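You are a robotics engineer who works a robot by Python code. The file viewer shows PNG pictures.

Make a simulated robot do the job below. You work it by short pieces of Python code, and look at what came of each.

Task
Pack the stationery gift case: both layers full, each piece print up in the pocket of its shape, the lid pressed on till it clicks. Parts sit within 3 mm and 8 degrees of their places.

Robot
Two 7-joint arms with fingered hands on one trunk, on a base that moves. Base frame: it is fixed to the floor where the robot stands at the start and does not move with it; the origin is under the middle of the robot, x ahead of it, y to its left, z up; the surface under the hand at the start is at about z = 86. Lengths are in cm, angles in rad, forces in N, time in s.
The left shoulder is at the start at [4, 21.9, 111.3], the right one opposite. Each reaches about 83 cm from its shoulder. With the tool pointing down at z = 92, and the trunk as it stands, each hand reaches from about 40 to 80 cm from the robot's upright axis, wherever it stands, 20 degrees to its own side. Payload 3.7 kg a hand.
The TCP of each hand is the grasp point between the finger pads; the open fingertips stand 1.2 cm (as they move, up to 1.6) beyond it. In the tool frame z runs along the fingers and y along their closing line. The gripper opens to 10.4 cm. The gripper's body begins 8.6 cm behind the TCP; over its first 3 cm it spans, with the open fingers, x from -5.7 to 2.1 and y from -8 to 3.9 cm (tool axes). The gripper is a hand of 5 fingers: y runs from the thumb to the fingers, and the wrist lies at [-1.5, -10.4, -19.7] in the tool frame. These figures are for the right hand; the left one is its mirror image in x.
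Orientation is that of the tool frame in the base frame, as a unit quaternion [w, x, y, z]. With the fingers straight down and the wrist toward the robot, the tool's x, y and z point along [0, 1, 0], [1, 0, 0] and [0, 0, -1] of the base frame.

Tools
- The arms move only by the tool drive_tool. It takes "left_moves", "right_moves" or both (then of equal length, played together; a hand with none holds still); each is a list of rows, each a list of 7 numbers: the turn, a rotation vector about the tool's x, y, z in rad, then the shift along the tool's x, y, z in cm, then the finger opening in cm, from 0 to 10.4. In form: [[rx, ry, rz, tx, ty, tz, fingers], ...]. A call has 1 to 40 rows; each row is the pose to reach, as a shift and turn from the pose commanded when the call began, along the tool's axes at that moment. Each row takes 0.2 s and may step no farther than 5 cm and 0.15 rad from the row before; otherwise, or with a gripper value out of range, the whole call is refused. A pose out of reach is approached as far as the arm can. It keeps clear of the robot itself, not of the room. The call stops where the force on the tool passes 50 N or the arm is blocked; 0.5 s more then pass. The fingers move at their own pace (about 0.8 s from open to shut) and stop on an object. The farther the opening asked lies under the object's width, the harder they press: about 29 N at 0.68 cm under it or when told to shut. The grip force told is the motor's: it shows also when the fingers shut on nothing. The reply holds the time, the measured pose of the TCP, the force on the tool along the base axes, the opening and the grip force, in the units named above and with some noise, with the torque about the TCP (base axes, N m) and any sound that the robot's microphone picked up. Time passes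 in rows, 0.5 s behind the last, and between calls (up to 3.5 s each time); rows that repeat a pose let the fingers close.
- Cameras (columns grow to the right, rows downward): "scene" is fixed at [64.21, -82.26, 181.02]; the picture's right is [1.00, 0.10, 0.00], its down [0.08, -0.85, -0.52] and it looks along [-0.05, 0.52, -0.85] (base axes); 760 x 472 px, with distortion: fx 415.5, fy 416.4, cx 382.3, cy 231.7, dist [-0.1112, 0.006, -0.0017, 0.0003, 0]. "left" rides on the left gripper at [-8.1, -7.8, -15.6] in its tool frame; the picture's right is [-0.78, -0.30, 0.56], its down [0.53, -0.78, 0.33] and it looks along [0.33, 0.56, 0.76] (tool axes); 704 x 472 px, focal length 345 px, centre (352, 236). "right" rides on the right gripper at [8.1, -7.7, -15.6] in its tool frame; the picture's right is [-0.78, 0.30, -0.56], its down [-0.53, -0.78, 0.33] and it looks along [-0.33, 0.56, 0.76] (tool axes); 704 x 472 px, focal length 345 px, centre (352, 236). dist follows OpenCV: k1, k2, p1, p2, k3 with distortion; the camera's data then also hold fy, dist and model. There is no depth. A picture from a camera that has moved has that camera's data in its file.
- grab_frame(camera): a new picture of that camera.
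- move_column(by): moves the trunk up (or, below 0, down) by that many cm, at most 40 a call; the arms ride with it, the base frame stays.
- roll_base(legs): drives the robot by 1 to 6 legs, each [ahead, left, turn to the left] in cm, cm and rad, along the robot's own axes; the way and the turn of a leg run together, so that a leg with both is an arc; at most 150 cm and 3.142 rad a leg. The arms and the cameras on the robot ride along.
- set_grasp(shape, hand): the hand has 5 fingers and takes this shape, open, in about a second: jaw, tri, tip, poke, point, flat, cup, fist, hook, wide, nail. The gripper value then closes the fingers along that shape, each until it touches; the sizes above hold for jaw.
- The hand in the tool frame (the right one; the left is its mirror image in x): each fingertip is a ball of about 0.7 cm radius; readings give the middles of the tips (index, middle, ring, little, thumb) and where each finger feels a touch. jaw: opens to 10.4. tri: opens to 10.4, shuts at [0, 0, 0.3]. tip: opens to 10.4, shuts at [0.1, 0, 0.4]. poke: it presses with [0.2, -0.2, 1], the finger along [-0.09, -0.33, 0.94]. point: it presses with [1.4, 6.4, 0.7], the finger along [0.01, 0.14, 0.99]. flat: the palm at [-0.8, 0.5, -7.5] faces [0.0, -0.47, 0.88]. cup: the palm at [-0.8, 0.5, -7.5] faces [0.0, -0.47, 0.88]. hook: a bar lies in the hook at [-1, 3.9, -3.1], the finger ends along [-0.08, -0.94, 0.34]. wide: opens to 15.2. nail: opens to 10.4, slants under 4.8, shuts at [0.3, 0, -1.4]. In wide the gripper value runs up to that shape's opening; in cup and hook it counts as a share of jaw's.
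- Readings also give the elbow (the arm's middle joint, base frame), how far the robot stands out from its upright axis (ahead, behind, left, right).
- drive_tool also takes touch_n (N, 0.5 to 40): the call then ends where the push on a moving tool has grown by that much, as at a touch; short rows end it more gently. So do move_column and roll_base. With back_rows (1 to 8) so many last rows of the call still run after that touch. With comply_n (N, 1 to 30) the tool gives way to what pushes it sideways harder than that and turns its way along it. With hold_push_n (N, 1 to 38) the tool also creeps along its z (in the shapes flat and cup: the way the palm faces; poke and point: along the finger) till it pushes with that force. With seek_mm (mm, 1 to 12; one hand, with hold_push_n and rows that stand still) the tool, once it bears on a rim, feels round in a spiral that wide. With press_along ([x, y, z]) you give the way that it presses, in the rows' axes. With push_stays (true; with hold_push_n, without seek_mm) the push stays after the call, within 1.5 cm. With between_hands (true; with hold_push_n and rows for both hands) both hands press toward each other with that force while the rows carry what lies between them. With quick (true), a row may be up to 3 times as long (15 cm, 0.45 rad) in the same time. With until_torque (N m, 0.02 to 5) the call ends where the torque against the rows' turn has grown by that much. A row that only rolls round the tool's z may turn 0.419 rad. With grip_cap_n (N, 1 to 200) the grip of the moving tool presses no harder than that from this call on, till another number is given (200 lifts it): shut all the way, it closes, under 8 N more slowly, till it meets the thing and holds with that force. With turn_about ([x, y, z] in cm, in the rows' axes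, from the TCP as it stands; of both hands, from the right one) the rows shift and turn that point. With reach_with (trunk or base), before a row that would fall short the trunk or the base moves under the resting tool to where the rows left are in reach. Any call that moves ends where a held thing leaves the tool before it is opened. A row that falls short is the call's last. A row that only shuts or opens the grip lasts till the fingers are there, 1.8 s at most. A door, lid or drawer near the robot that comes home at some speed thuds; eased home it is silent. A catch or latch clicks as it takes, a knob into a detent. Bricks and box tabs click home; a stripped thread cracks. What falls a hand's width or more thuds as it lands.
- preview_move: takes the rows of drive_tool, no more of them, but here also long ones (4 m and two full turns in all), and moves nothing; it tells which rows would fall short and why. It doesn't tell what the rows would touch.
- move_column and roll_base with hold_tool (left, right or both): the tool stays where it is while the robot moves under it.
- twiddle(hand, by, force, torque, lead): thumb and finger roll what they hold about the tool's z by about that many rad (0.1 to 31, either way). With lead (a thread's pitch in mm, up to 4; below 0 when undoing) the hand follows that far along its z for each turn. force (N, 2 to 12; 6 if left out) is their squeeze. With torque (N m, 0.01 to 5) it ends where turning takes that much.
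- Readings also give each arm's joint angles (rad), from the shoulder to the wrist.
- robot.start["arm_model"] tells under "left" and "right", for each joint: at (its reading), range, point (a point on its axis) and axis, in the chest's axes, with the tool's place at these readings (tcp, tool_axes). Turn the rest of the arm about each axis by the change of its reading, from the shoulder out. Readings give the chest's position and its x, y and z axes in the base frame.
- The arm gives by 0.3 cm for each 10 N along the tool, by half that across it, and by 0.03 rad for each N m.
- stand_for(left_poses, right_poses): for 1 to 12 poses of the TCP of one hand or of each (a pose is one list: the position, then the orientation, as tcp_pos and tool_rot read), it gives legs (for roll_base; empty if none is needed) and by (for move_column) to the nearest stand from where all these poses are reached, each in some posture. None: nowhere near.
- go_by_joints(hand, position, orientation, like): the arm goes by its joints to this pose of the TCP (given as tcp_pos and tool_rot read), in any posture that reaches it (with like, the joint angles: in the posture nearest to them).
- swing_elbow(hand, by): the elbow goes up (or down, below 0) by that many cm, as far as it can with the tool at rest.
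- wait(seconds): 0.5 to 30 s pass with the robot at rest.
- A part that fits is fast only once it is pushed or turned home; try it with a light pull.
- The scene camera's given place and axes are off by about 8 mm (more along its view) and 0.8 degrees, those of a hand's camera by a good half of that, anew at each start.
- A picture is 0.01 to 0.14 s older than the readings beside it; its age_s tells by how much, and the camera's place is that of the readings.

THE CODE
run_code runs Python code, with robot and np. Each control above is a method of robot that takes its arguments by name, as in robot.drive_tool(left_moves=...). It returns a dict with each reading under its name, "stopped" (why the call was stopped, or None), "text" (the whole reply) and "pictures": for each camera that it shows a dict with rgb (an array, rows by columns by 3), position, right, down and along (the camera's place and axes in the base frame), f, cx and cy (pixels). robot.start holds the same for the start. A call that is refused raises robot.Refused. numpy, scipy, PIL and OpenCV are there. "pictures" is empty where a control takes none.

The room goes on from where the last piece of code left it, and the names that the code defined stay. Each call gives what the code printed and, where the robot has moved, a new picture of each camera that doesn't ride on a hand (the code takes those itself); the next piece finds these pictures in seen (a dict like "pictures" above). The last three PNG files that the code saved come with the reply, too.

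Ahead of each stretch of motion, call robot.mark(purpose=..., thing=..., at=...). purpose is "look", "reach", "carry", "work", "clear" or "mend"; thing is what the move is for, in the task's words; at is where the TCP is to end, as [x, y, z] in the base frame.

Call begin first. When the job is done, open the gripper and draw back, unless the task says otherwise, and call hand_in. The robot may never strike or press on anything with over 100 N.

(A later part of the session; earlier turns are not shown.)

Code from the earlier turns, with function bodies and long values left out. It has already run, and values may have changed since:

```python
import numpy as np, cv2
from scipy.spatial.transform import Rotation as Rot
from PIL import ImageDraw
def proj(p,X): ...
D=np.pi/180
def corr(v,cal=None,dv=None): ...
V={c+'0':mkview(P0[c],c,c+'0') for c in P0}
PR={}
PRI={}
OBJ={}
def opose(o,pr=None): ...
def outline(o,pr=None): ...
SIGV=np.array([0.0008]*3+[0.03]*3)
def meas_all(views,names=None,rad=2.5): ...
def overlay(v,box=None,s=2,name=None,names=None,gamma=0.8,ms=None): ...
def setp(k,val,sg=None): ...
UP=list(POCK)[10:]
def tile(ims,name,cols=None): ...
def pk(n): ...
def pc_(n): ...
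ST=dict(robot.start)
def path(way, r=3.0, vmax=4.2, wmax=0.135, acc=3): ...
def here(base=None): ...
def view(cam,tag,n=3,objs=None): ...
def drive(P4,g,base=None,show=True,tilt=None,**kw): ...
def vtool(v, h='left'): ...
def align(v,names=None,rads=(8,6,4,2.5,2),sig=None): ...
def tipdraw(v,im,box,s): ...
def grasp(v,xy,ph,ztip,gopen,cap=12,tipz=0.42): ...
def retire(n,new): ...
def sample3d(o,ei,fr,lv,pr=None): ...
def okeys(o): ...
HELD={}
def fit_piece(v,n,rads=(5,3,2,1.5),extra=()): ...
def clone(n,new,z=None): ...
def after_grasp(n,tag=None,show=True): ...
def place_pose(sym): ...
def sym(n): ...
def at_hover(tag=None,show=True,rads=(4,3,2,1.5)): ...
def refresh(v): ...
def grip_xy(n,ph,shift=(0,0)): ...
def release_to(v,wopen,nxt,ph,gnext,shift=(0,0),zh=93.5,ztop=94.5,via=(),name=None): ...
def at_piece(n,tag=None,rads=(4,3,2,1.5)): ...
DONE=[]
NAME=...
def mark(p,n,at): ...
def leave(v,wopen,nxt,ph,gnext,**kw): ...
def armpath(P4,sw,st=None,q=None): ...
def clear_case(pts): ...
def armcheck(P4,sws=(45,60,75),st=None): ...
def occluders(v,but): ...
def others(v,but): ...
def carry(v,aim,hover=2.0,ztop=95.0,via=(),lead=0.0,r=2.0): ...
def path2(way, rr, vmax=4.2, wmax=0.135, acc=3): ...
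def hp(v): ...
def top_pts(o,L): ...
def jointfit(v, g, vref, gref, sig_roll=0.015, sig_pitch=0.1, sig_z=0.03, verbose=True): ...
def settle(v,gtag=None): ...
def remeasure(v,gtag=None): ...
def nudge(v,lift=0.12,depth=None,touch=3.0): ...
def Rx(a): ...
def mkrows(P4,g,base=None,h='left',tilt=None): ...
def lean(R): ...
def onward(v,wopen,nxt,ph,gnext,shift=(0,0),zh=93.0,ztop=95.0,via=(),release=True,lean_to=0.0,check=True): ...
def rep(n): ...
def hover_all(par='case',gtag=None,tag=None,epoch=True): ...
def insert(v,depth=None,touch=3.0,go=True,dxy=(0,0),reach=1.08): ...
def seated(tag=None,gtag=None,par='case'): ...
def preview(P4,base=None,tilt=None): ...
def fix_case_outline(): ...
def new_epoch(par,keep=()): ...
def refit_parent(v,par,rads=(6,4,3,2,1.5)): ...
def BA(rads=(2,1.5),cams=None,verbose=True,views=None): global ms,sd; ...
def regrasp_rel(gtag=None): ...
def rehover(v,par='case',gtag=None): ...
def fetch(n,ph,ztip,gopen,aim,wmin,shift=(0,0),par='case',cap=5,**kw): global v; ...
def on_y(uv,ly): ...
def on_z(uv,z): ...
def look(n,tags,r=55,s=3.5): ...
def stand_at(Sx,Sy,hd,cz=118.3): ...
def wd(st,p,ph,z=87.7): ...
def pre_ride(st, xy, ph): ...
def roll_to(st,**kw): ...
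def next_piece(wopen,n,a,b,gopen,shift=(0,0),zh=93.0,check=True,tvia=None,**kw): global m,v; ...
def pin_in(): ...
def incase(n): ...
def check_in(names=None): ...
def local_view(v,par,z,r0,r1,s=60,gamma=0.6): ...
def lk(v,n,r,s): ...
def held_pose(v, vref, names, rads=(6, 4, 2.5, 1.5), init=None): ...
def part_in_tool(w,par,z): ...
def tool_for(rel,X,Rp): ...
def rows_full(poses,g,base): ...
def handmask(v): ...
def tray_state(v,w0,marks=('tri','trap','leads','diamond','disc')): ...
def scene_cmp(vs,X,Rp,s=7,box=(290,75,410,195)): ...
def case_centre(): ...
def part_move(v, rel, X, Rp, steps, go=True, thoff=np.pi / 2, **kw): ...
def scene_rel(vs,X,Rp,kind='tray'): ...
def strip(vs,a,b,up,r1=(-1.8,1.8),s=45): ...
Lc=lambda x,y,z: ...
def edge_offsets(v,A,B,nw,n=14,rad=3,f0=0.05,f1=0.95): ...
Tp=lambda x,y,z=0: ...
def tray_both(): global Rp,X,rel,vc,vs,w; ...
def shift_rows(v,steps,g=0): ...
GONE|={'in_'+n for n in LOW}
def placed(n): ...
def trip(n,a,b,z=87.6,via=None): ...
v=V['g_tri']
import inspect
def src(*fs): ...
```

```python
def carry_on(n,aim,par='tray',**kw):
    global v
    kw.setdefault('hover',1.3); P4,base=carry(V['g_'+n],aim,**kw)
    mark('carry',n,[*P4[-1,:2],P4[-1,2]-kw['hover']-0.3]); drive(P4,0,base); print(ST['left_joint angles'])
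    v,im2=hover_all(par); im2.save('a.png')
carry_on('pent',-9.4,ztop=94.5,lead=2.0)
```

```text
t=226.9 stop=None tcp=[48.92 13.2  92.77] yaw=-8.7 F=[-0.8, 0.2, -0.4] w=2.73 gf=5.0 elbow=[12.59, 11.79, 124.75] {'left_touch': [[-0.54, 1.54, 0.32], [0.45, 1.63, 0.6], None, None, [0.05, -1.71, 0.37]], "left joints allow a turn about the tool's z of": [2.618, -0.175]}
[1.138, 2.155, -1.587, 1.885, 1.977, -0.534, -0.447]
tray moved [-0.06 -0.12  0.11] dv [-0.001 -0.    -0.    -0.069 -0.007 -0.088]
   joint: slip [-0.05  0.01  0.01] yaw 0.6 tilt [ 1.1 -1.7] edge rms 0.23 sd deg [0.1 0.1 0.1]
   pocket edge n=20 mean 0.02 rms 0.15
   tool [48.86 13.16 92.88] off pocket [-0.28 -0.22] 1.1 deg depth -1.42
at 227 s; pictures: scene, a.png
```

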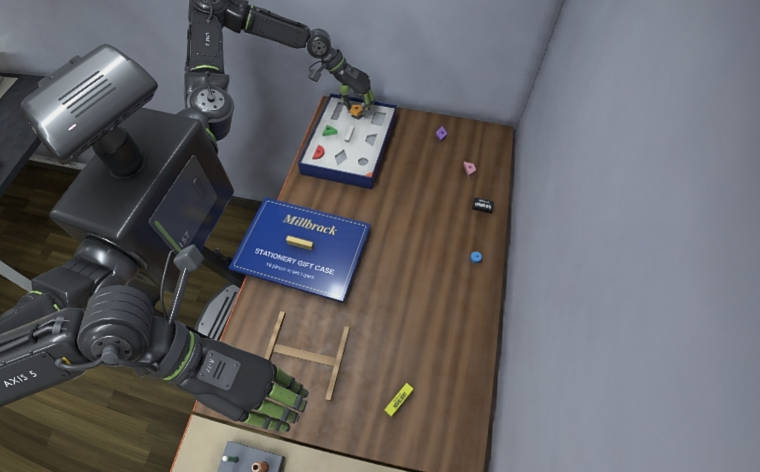

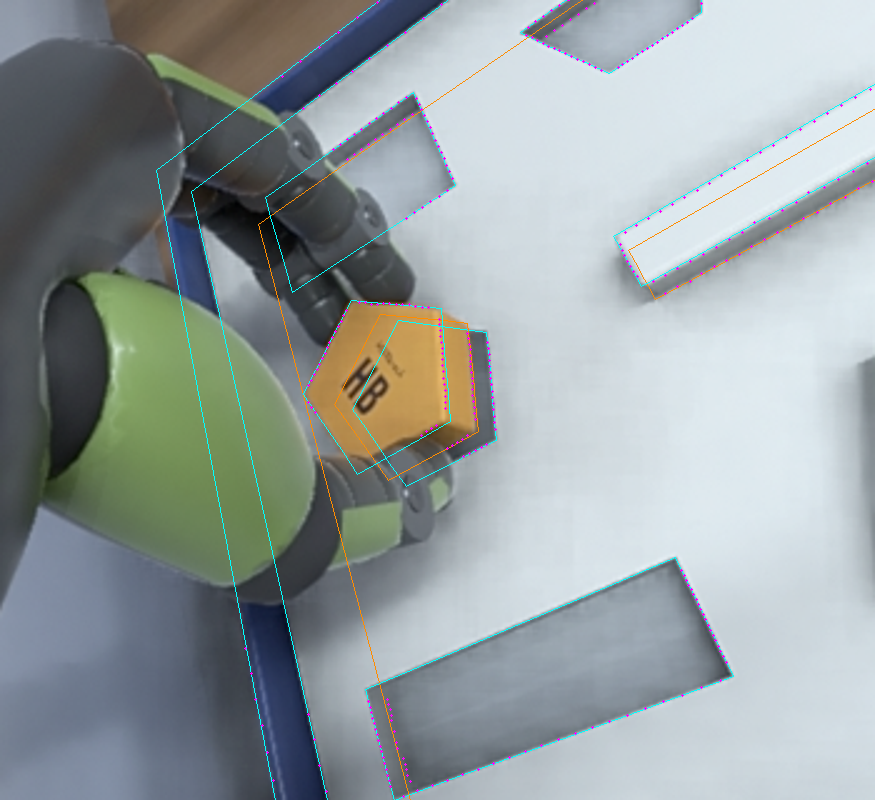

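```python
r=insert(V['c_pent'],reach=1.0,touch=3)
vlast,im=seated(par='tray'); im.save('a.png')
```

```text
insert: corr [0.27 0.22] -1.1 deg depth 0.20 aim [49.14 13.37 91.26]
t=228.5 stop=None tcp=[49.15 13.38 91.33] yaw=-10.1 F=[-0.2, -0.4, 2.1] w=2.67 gf=5.3 elbow=[12.82, 12.19, 123.47] {'left_touch': [[-0.56, 1.56, 0.43], [0.57, 1.69, 0.55], None, None, [-0.12, -2.03, 0.46]], "left joints allow a turn about the tool's z of": [2.793, -0.175]}
   joint: slip [ 0.05 -0.03  0.  ] yaw -0.7 tilt [ 0.1 -1. ] edge rms 0.24 sd deg [0.1 0.1 0.1]
seated: tool [49.14 13.31 91.26] dv [ 0.02 -0.06 -0.13] depth 0.20 off pocket [-0.01 -0.02] -1.0 deg
at 228 s; pictures: scene, a.png
```

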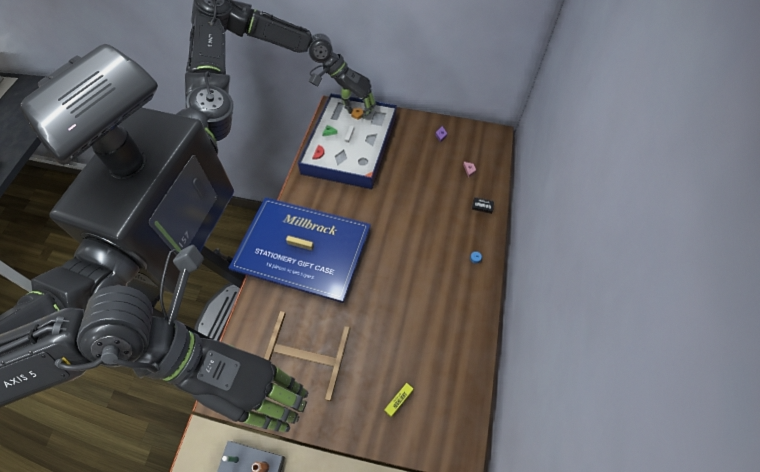

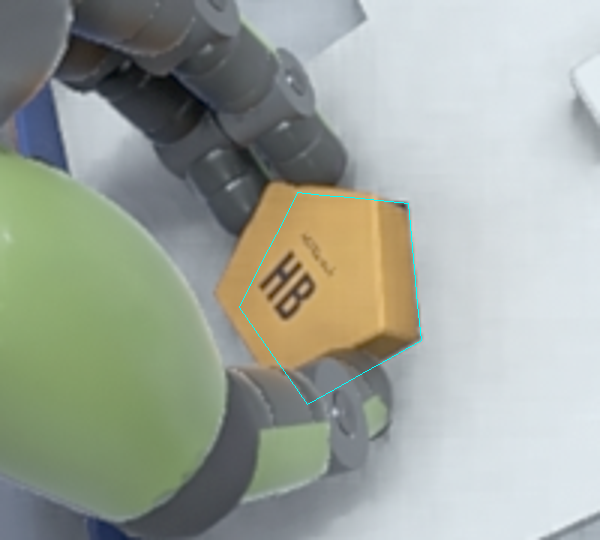

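```python
next_piece(4.0,'high',-35.9,-9.4,3.4,zh=92.0,ztop=95.5)
```

```text
preview: every row is in reach
t=234.8 stop=None tcp=[ 67.41 -67.85  91.61] yaw=-35.7 F=[0.9, 0.7, -0.7] w=3.42 gf=0.1 elbow=[48.42, -32.95, 112.62] {"left joints allow a turn about the tool's z of": [0.698, -0.349]}
[1.384, -0.227, -1.464, 0.822, 0.918, -1.047, 0.744]
over high : tool [ 67.35 -67.7   91.54] dv [0. 0. 0.] piece [ 67.17 -68.01] 54.3 change [-0.13 -0.02] 0.1 rms 0.24 n=56 swivel 78
at 235 s; pictures: scene, a.png
```

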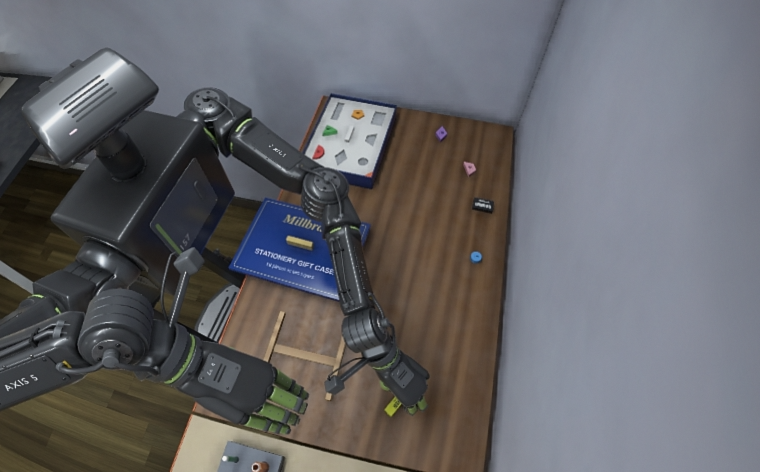

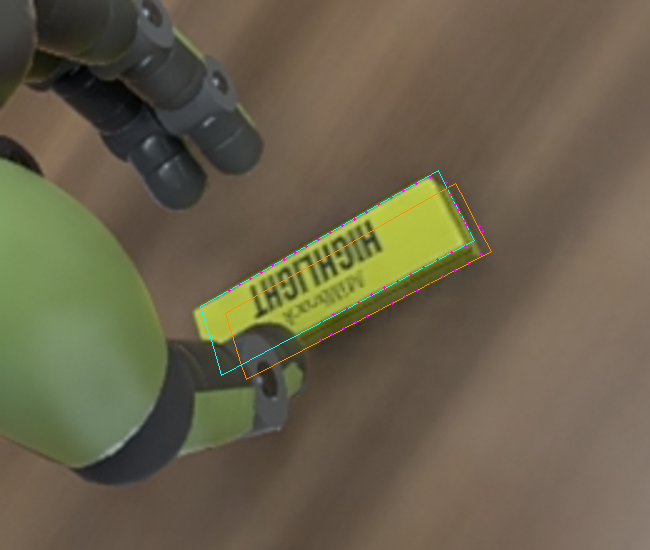

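```python
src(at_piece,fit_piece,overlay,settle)
print(OBJ['high']); print({k:round(PR[k],3) for k in PR if k.startswith('high.') or k.startswith('p_high')})
v=V['h_high']; u=proj(corr(v),np.r_[pc_('high'),87.5])
overlay(v,(u[0]-75,u[1]-55,u[0]+75,u[1]+55),6,'a.png',[])
```

```text
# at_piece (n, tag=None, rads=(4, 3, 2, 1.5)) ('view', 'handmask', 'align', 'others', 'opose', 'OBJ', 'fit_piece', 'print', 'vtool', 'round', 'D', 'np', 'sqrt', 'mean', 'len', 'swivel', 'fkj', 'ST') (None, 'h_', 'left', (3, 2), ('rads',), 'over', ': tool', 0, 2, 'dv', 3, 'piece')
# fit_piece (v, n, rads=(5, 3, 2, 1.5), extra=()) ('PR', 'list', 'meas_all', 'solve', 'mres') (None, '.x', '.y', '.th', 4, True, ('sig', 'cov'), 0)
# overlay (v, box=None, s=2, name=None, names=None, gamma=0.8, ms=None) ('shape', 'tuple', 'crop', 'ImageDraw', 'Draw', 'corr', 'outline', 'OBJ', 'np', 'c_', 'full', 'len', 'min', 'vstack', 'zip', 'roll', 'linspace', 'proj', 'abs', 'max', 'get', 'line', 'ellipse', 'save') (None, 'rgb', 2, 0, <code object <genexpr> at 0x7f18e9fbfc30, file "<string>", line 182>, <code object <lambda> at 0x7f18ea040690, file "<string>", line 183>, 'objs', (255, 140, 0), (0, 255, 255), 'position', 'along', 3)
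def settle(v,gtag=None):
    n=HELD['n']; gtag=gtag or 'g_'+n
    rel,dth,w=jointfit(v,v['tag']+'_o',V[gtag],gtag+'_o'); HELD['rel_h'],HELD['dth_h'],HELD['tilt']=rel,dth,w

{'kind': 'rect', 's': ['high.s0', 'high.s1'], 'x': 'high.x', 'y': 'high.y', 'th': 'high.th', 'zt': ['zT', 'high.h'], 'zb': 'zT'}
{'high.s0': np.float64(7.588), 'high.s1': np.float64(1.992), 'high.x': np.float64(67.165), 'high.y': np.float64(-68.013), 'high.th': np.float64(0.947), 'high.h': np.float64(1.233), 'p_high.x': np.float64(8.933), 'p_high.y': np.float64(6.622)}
at 235 s; pictures: a.png
```

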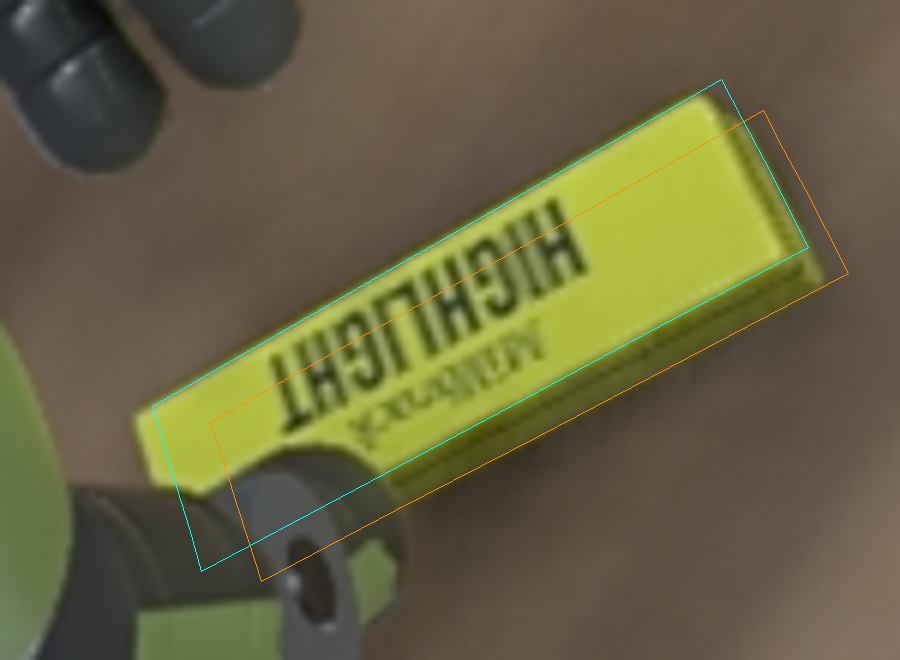

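```python
c0=pc_('high').copy(); th=PR['high.th']; e=np.array([np.cos(th),np.sin(th)])
ua=proj(corr(v),np.r_[c0,87.55]); ub=proj(corr(v),np.r_[c0+e,87.55]); print(ub-ua)
s=-np.sign((ub-ua)[0])*0.25
PR['high.x'],PR['high.y']=c0+s*e
m=fit_piece(v,'high',rads=(2,1.5,1.5)); print(pc_('high')-c0,(pc_('high')-c0)@e,PR['high.th']/D)
overlay(v,(u[0]-75,u[1]-55,u[0]+75,u[1]+55),6,'a.png',['high'],ms=meas_all([v],['high'],1.5))
```

```text
[-12.66742234   7.0259896 ]
[0.13727851 0.1912606 ] 0.23542714136908885 54.26329473238186
at 235 s; pictures: a.png
```

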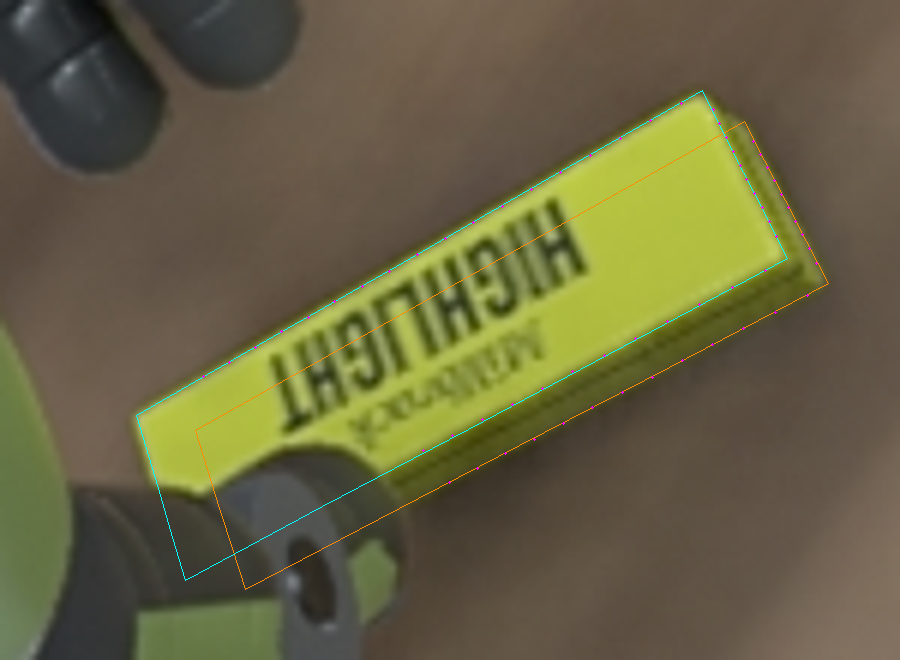

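```python
fetch('high',PR['high.th']-90*D,0.82,3.4,-9.4,1.0,par='tray',ztop=94.5,lead=2.0)
```

```text
t=237.3 stop=None tcp=[ 67.35 -67.99  87.6 ] yaw=-36.2 F=[0.2, 0.2, -0.1] w=1.53 gf=4.8 elbow=[47.79, -33.63, 110.36] {'left_mean force': [0.01, -0.14, -0.17], 'left_touch': [[-0.92, 0.86, 0.41], [0.9, 0.91, 0.43], None, None, [-0.02, -1.09, 0.26]], "left joints allow a turn about the tool's z of": [0.698, -0.349]}
aim [ 67.3  -67.82  87.49  -0.62] tips [-0.97, 1.36, 0.36] [0.02, -1.76, 0.32]
grasp: tool [ 67.25 -67.91  87.38] moved [-0.21  0.05] turned 0.1 rel [ 0.01 -0.2   1.07] dth 90.5 rms 0.28 n=49
t=243.7 stop=None tcp=[42.64 14.36 92.6 ] yaw=-9.7 F=[0.2, 0.0, 0.4] w=1.45 gf=5.1 elbow=[6.21, 9.77, 121.86] {'left_touch': [[-0.96, 0.83, 0.38], [0.79, 0.88, 0.42], None, None, [-0.01, -1.05, 0.31]], "left joints allow a turn about the tool's z of": [2.793, -0.175]}
[1.386, 2.342, -1.731, 1.939, 1.951, -0.679, -0.595]
tray moved [ 0.1   0.12 -0.06] dv [-0.001  0.001  0.    -0.021  0.007 -0.103]
   joint: slip [ 0.05 -0.03 -0.01] yaw 0.5 tilt [0.3 1.7] edge rms 0.43 sd deg [0.1 0.1 0.1]
   pocket edge n=21 mean 0.23 rms 0.28
   tool [42.75 14.24 92.61] off pocket [-0.14 -0.17] 0.5 deg depth -1.29
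at 244 s; pictures: scene, a.png
```

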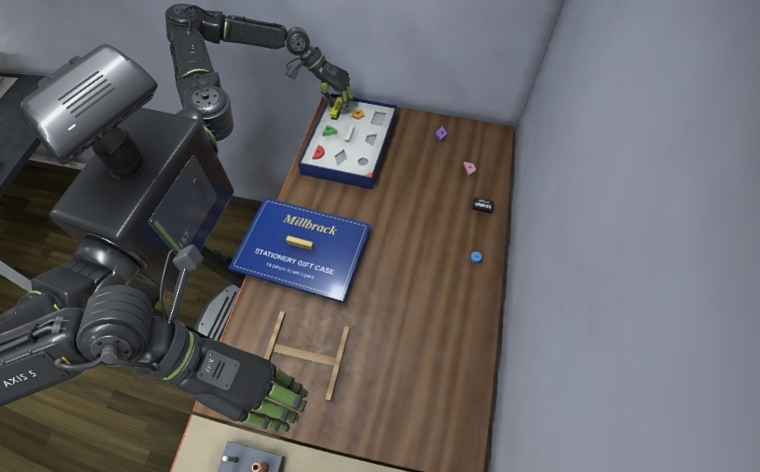

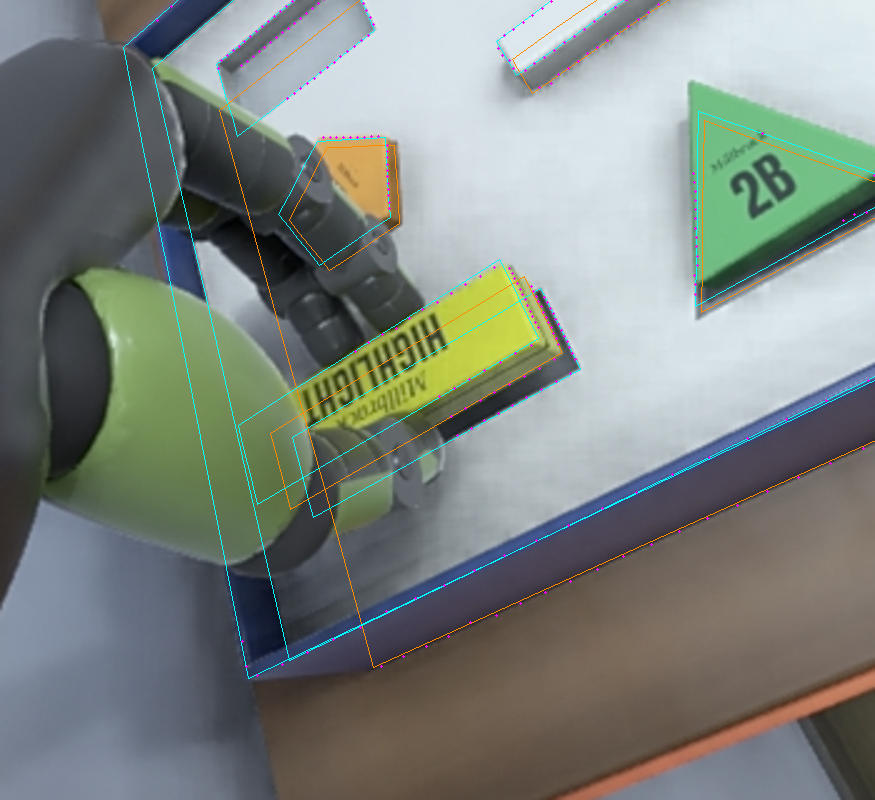

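```python
v=V['c_high']; p,R=vtool(v); u=proj(corr(v),p)
a=overlay(v,(u[0]-10,u[1]-60,u[0]+100,u[1]+40),7,None,['c_high_o','p_high'],ms=meas_all([v],['c_high_o','p_high'],1.5))
b=overlay(v,(u[0]-10,u[1]-60,u[0]+100,u[1]+40),7,None,[])
vg=V['g_high']; pg,Rg=vtool(vg); ug=proj(corr(vg),pg)
c=overlay(vg,(ug[0]-10,ug[1]-60,ug[0]+100,ug[1]+40),7,None,['g_high_o'],ms=meas_all([vg],['g_high_o'],1.5))
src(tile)
ut=proj(corr(v),np.r_[pk('tri'),90.5])
d=overlay(v,(ut[0]-70,ut[1]-70,ut[0]+70,ut[1]+70),5,'b.png',['p_tri'])
from PIL import Image
W=Image.new('RGB',(a.width*2,a.height)); W.paste(a,(0,0)); W.paste(c,(a.width,0)); W.save('a.png')
```

```text
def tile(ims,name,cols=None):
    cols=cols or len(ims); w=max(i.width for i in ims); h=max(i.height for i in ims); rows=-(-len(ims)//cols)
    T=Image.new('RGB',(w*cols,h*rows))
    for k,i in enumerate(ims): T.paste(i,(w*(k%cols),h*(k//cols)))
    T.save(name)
at 244 s; pictures: b.png, a.png
```

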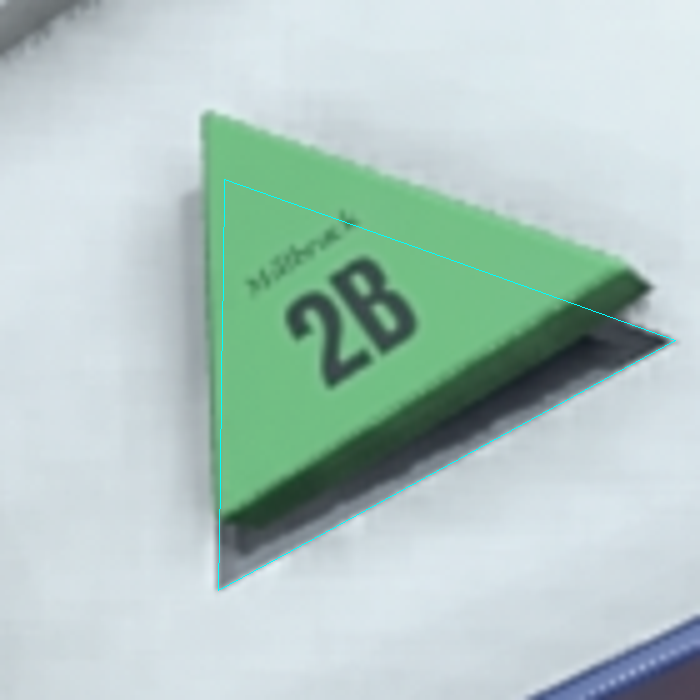

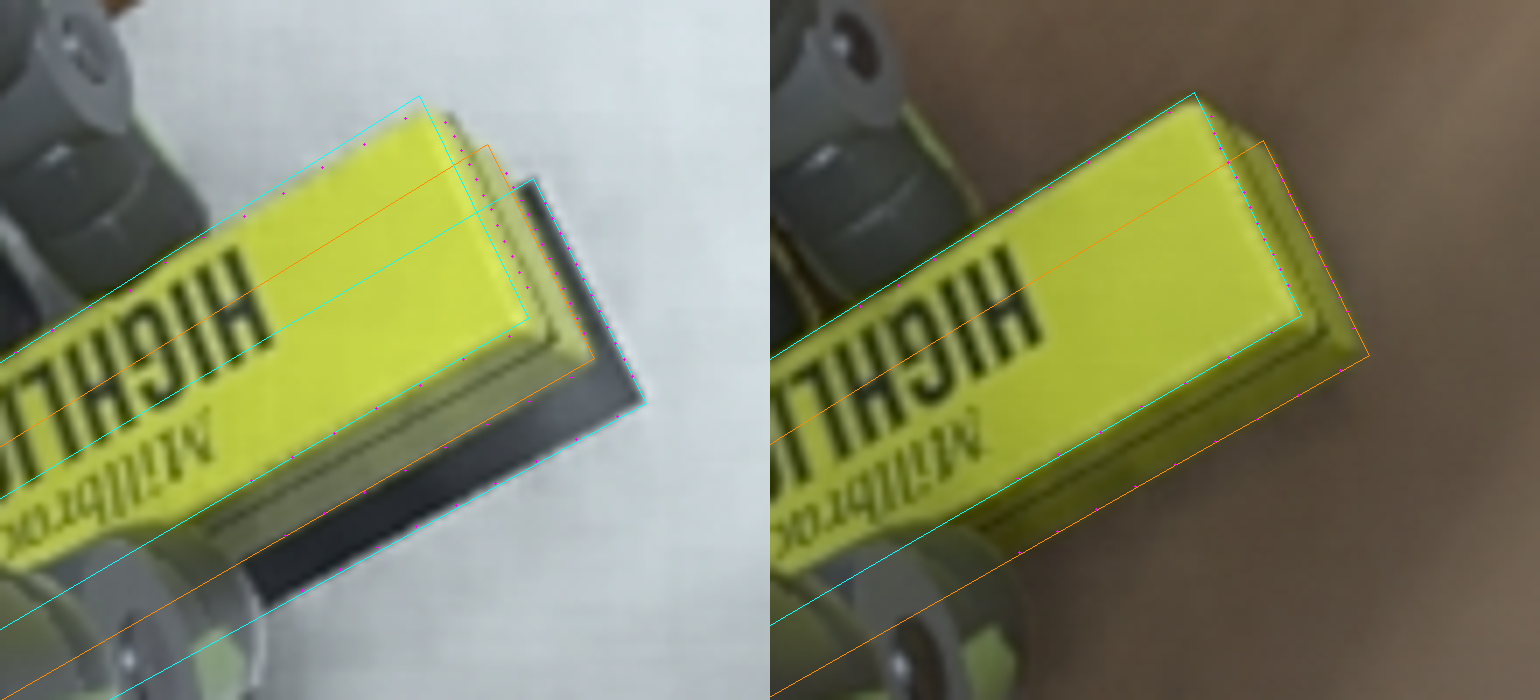

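```python
r=insert(V['c_high'],reach=0.93,touch=2.5)
vlast,im=seated(par='tray'); im.save('a.png')
```

```text
insert: corr [0.14 0.16] -0.5 deg depth 0.13 aim [42.88 14.41 91.19]
t=245.5 stop=stopped in row 5 (left hand): the force on the tool changed by as much as was asked; the commanded pose now lies on the row's line, as far along as the tool got tcp=[42.8  14.43 91.28] yaw=-10.3 F=[-1.7, -0.2, -0.6] w=1.45 gf=5.6 elbow=[6.2, 10.08, 121.04] {'left_touch': [[-0.94, 0.89, 0.47], [0.88, 0.92, 0.46], None, None, [0.13, -1.21, 0.42]], "left joints allow a turn about the tool's z of": [2.793, -0.175], 'stopped in row 5 (left hand)': "the force on the tool changed by as much as was asked; the commanded pose now lies on the row's line, as far along as the tool got"}
   joint: slip [-0.02 -0.01  0.  ] yaw -0.5 tilt [0.6 0.5] edge rms 0.54 sd deg [0.1 0.1 0.1]
seated: tool [42.79 14.4  91.31] dv [-0.   -0.07 -0.03] depth 0.01 off pocket [-0.1  -0.02] -0.4 deg
at 245 s; pictures: scene, a.png
```

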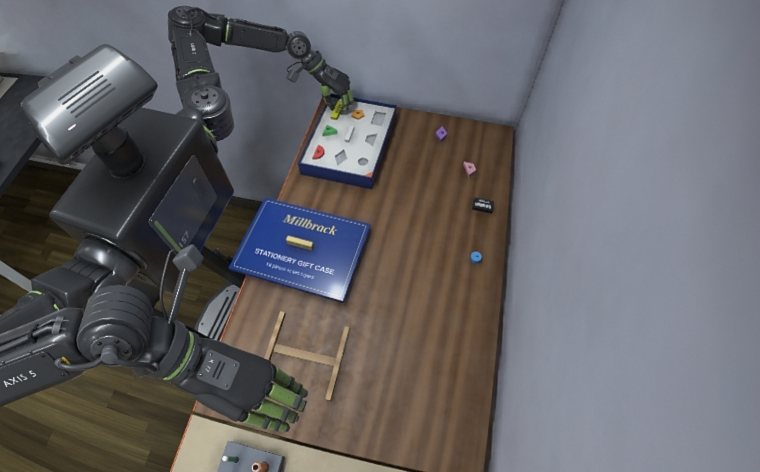

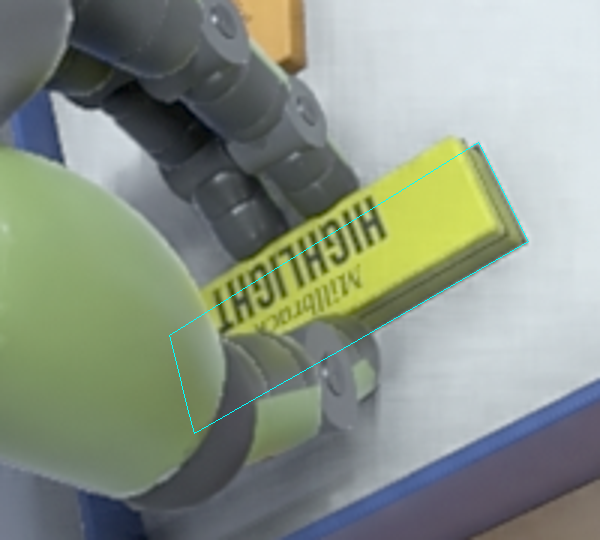

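```python
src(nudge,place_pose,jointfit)
v=vlast; p,R=vtool(v); u=proj(corr(v),p)
a=overlay(v,(u[0]+0,u[1]-55,u[0]+90,u[1]+35),8,None,['p_high'])
b=overlay(v,(u[0]+0,u[1]-55,u[0]+90,u[1]+35),8,None,[])
tile([a,b],'a.png'); print(HELD)
```

```text
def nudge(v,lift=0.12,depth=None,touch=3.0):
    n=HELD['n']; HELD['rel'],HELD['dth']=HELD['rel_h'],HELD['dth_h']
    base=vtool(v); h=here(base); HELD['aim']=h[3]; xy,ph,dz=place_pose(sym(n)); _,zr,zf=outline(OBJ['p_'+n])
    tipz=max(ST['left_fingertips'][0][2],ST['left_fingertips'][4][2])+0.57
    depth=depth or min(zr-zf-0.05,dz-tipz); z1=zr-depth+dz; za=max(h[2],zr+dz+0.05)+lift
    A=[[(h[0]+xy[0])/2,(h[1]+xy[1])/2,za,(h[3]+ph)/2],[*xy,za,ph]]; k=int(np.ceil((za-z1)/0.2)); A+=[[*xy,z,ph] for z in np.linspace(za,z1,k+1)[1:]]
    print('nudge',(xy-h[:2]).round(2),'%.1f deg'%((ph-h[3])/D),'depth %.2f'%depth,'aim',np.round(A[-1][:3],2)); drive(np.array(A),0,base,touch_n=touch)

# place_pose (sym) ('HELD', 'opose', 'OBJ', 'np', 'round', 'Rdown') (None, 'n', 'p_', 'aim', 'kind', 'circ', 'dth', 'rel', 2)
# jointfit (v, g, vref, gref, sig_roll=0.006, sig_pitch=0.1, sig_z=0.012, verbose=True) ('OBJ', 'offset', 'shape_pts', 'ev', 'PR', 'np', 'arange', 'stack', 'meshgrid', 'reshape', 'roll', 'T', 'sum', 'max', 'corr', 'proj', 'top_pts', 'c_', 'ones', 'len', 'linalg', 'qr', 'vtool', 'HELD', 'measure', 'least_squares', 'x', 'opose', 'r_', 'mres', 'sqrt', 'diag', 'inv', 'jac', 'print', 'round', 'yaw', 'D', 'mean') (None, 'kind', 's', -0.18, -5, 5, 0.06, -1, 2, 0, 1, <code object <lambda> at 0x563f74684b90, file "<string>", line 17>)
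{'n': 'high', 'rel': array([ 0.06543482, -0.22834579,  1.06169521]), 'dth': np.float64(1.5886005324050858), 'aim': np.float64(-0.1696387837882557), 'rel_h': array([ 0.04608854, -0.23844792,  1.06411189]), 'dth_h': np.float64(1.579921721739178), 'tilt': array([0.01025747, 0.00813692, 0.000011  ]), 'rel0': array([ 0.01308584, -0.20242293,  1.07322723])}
at 245 s; pictures: a.png
```

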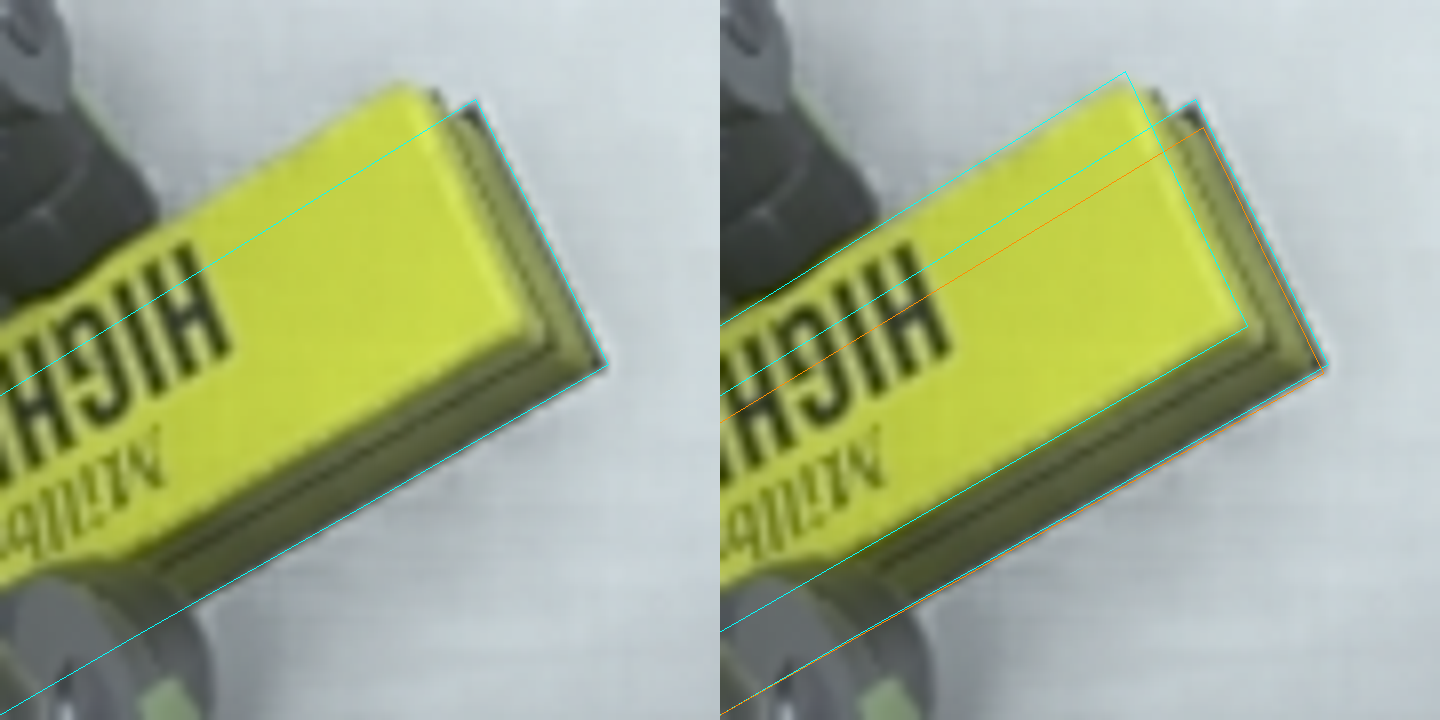

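```python
nudge(vlast,lift=0.08,depth=0.14,touch=3.0)
vlast,im=seated(par='tray')
v=vlast; p,R=vtool(v); u=proj(corr(v),p)
overlay(v,(u[0]-60,u[1]-55,u[0]+90,u[1]+65),6,'a.png',['p_high'])
```

```text
nudge [0.11 0.02] 0.4 deg depth 0.14 aim [42.9  14.42 91.19]
t=246.5 stop=None tcp=[42.93 14.43 91.2 ] yaw=-9.8 F=[-1.1, -0.6, 2.0] w=1.45 gf=4.9 elbow=[6.55, 9.86, 121.17] {'left_touch': [[-0.85, 0.97, 0.36], [0.81, 0.94, 0.4], None, None, [-0.13, -1.35, 0.69]], "left joints allow a turn about the tool's z of": [2.793, -0.175]}
   joint: slip [-0.   -0.01  0.  ] yaw 0.1 tilt [0.6 0.9] edge rms 0.56 sd deg [0.1 0.1 0.1]
seated: tool [42.88 14.46 91.29] dv [ 0.    0.01 -0.08] depth 0.04 off pocket [-0.02  0.03] 0.3 deg
at 247 s; pictures: scene, a.png
```

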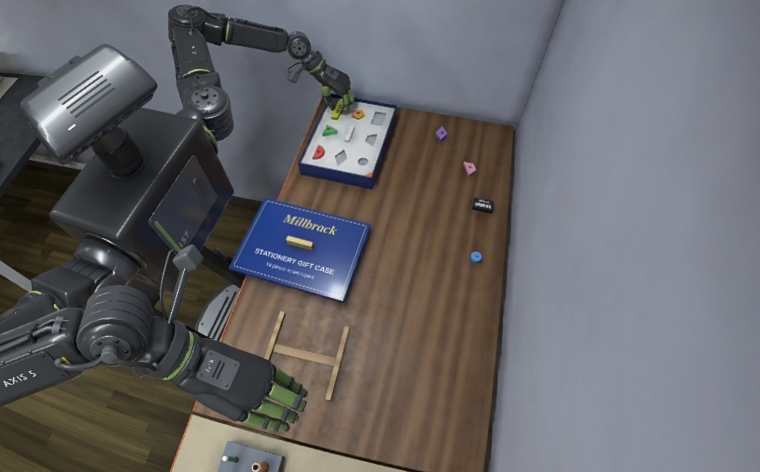

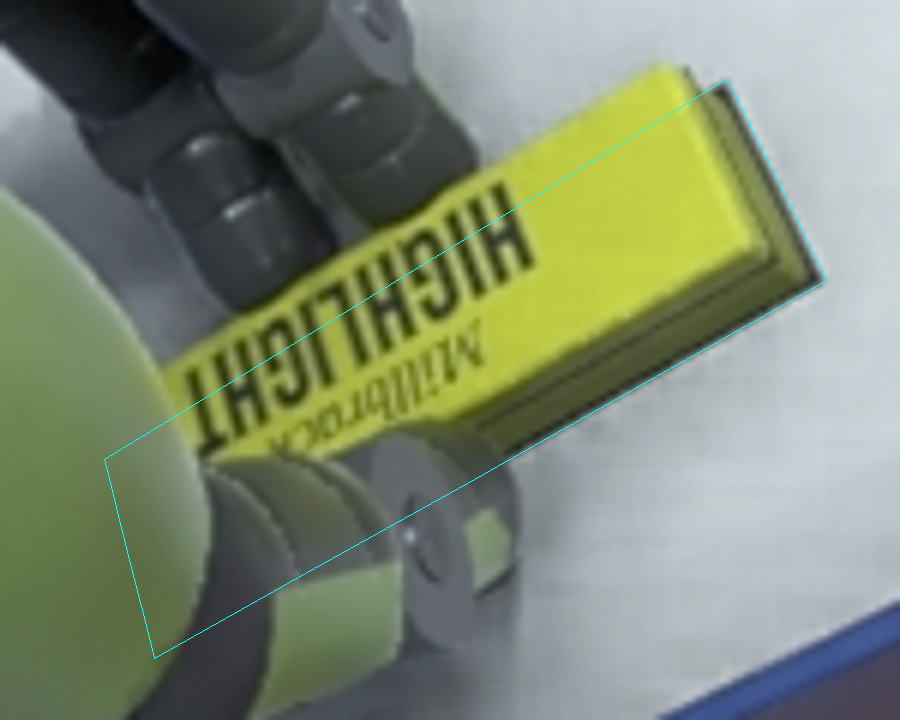

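```python
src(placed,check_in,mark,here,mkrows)
def let_go(wopen,par='tray'):
    global vlast
    n=HELD['n']; base=vtool(vlast); h=here(base)
    mark('clear',n,h[:3]); drive(np.array([h]),wopen,base,tilt=[lean(base[1])])
    tag='r_'+n; v=view('left',tag); del V[tag]; handmask(v)
    mine=[k for k in v['objs'] if OBJ[k].get('par',('',))[0]==par+'.x' and k!='p_'+n]; align(v,mine,rads=(3,2,1.5),sig=SIGV*2)
    vlast=v; p,R=vtool(v); u=proj(corr(v),p)
    im=overlay(v,(u[0]-80,u[1]-70,u[0]+100,u[1]+80),5,None,['p_'+n])
    o=OBJ['p_'+n]; P,zr,zf=outline(o); c=P.mean(0); P=c+(P-c)*0.96
    U=(proj(corr(v),np.c_[P,np.full(len(P),zf+1.24)])-np.array([u[0]-80,u[1]-70]).round())*5+2
    ImageDraw.Draw(im).line([tuple(q) for q in np.vstack([U,U[:1]])],fill=(255,0,0)); im.save('a.png')
let_go(2.5)
```

```text
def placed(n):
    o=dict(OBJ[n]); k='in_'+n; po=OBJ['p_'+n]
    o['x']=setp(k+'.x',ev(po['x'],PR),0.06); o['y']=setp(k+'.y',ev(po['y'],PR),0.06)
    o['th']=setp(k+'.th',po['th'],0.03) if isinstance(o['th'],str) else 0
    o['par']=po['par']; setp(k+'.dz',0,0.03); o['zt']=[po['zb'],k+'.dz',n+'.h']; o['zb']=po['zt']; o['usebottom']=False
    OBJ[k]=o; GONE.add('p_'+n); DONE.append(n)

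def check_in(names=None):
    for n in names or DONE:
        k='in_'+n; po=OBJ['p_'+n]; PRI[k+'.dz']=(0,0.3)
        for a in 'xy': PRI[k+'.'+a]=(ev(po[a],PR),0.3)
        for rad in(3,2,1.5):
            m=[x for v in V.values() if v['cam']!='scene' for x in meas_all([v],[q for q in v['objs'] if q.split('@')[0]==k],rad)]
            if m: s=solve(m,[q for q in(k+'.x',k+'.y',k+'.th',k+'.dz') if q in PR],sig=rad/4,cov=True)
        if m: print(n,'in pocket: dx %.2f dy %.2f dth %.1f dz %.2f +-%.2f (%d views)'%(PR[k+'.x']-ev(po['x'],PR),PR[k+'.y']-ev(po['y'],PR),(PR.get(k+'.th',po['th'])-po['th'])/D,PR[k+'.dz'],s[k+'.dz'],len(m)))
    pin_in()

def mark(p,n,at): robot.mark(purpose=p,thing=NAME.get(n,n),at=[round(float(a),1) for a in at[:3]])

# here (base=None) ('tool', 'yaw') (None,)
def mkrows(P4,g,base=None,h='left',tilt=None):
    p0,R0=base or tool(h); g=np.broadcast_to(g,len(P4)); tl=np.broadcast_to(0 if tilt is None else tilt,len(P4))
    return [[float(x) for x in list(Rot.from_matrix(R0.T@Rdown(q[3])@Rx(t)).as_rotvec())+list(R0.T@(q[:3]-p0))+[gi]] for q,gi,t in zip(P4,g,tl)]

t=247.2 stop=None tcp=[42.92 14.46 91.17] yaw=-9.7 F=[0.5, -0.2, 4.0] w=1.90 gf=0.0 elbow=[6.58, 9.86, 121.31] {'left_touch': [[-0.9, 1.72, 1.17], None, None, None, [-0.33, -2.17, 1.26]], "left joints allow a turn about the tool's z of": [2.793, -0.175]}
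at 247 s; pictures: scene, a.png
```

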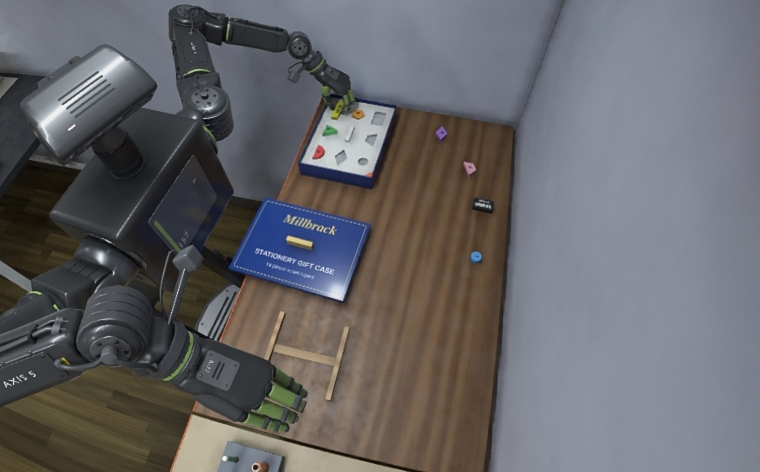

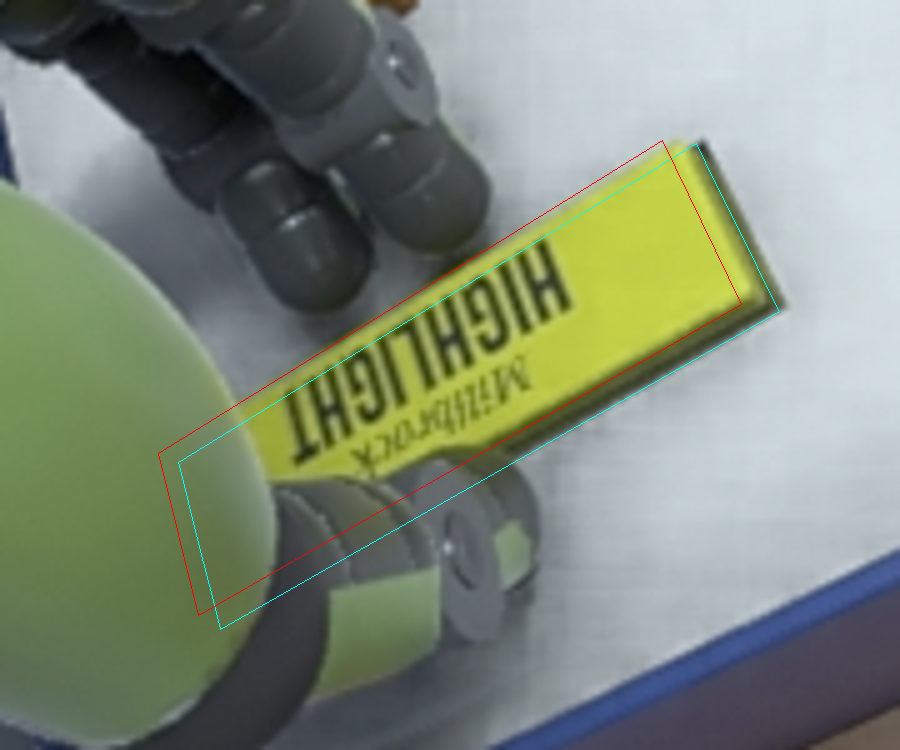

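```python
_,zr,zf=outline(OBJ['p_tri']); cp,tp=opose(OBJ['p_tri'])
o=clone('tri','triup',z=zr); GONE.add('triup')
o['tilt']=(setp('triup.rx',0,0.2),setp('triup.ry',0,0.2)); o['pivot']=0
PR['triup.x'],PR['triup.y']=cp+0.6*np.array([np.cos(tp),np.sin(tp)]); PR['triup.th']=tp
for a in ('x','y'): PRI['triup.'+a]=(PR['triup.'+a],1.0)
PRI['triup.th']=(tp,0.3); PRI['triup.z']=(zr,0.3)
vs=[V['c_high'],vlast]
for w in vs: w['objs']=[k for k in w['objs'] if not k.startswith('in_tri')]+['triup']
print(o,tp/D)
ims=[]
for w in vs:
    ut=proj(corr(w),np.r_[cp,90.5]); ims.append(overlay(w,(ut[0]-70,ut[1]-70,ut[0]+70,ut[1]+70),5,None,['triup']))
tile(ims,'a.png')
```

```text
{'kind': 'n3', 's': ['tri.s0'], 'x': 'triup.x', 'y': 'triup.y', 'th': 'triup.th', 'zt': ['triup.z', 'tri.h'], 'zb': 'triup.z', 'tilt': ('triup.rx', 'triup.ry'), 'pivot': 0} -9.202686715735332
at 247 s; pictures: a.png
```

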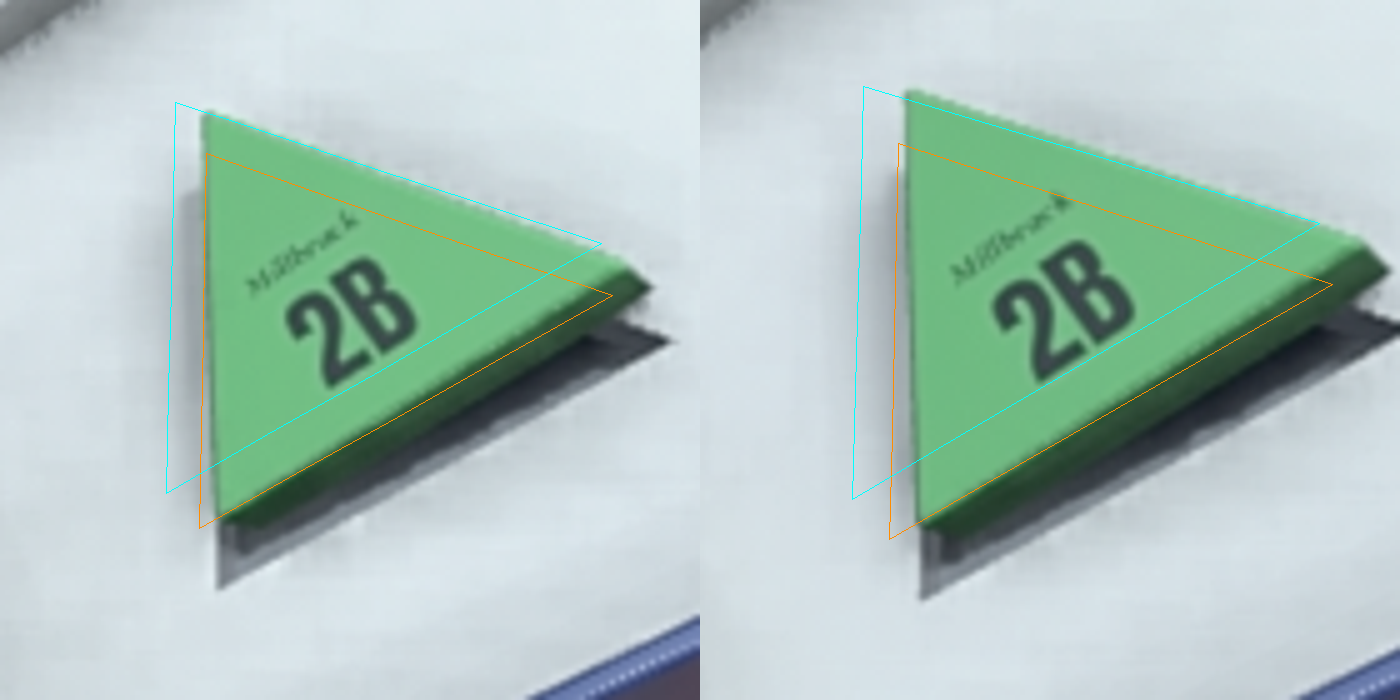

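```python
from scipy.optimize import least_squares
obs=[dict(t0=(205,111),t1=(218,518),t2=(627,262),b2=(653,288)),dict(t0=(207,89),t1=(219,522),t2=(662,240),b2=(689,271))]
R3=PR['tri.s0']; H=PR['tri.h']
def tri_pts(x):
    Rm=Rot.from_rotvec([x[3],x[4],0]).as_matrix()@Rot.from_rotvec([0,0,x[5]]).as_matrix()
    P={}
    for i,a in enumerate((0,120,240)):
        for nm,z in (('t',H),('b',0)): P[nm+str(i)]=x[:3]+Rm@np.array([R3*np.cos(a*D),R3*np.sin(a*D),z])
    return P
def res(x):
    P=tri_pts(x); r=[]
    for w,ob in zip(vs,obs):
        ut=proj(corr(w),np.r_[cp,90.5]); b0=np.array([int(ut[0]-70),int(ut[1]-70)])
        for k,q in ob.items(): r+=list(proj(corr(w),P[k])-(b0+(np.array(q)+.5)/5-.5))
    return np.array(r)
s=least_squares(res,np.r_[cp+[0.6,0],zr,0,0,tp]); x=s.x
print('off',(x[:2]-cp).round(2),'z-rim %.2f'%(x[2]-zr),'tilt',(x[3:5]/D).round(1),'dth %.1f'%((x[5]-tp)/D),s.fun.round(1))
for k,q in tri_pts(x).items(): print(k,(q-np.r_[cp,zr]).round(2))
```

```text
off [ 0.56 -0.59] z-rim -0.59 tilt [-12.5  -4.7] dth -1.4 [ 1.2 -0.5  0.8 -0.6  1.5 -0.3  1.3 -0.6 -1.1  0.7 -1.   0.6 -1.3  0.4 -1.2  0.3]
t0 [ 2.98 -0.76  0.93]
b0 [ 3.08 -1.02 -0.28]
t1 [-0.38  2.05  0.03]
b1 [-0.27  1.78 -1.18]
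t2 [-1.23 -2.24  0.91]
b2 [-1.13 -2.51 -0.3 ]
at 247 s; pictures: none, as the robot has not moved
```

```python
e=np.array([np.cos(tp),np.sin(tp)]); xy=cp+np.array([0.55,-0.2])+0.37*e
base=vtool(vlast); h=here(base)
P4=path2([h,[h[0],h[1],94.6,h[3]],[*xy,94.0,tp]],[1.5])
g=np.where(P4[:,2]>93.2,5.0,2.5); print(P4.round(2))
robot.mark(purpose='mend',thing=NAME['tri'],at=[round(float(a),1) for a in (*xy,91.4)])
drive(P4,g,base)
placed('high'); HELD.clear()
DONE.remove('tri'); GONE.add('in_tri'); GONE.discard('p_tri')
v=view('left','h_triup'); handmask(v); v['objs'].append('triup')
mine=[k for k in v['objs'] if OBJ[k].get('par',('',))[0]=='tray.x' and k!='p_tri']; align(v,mine,rads=(3,2,1.5),sig=SIGV*2); print(v['dv'].round(3))
ut=proj(corr(v),np.r_[cp,90.5]); im=overlay(v,(ut[0]-90,ut[1]-90,ut[0]+90,ut[1]+90),5,None,['p_tri']); im.save('a.png'); overlay(v,None,1.5,'b.png',mine)
```

```text
[[42.89 14.36 91.96 -0.17]
 [42.88 14.31 93.44 -0.17]
 [42.66 11.57 94.41 -0.17]
 [42.41  8.49 94.21 -0.16]
 [42.24  6.45 94.07 -0.16]
 [42.16  5.42 94.   -0.16]]
t=249.0 stop=None tcp=[42.26  5.46 94.14] yaw=-9.2 F=[0.1, 0.1, 0.2] w=5.00 gf=0.1 elbow=[5.6, 8.36, 126.49] {"left joints allow a turn about the tool's z of": [3.316, 0.0]}
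[ 0.    -0.002 -0.002 -0.085 -0.082  0.088]
at 249 s; pictures: scene, a.png, b.png
```

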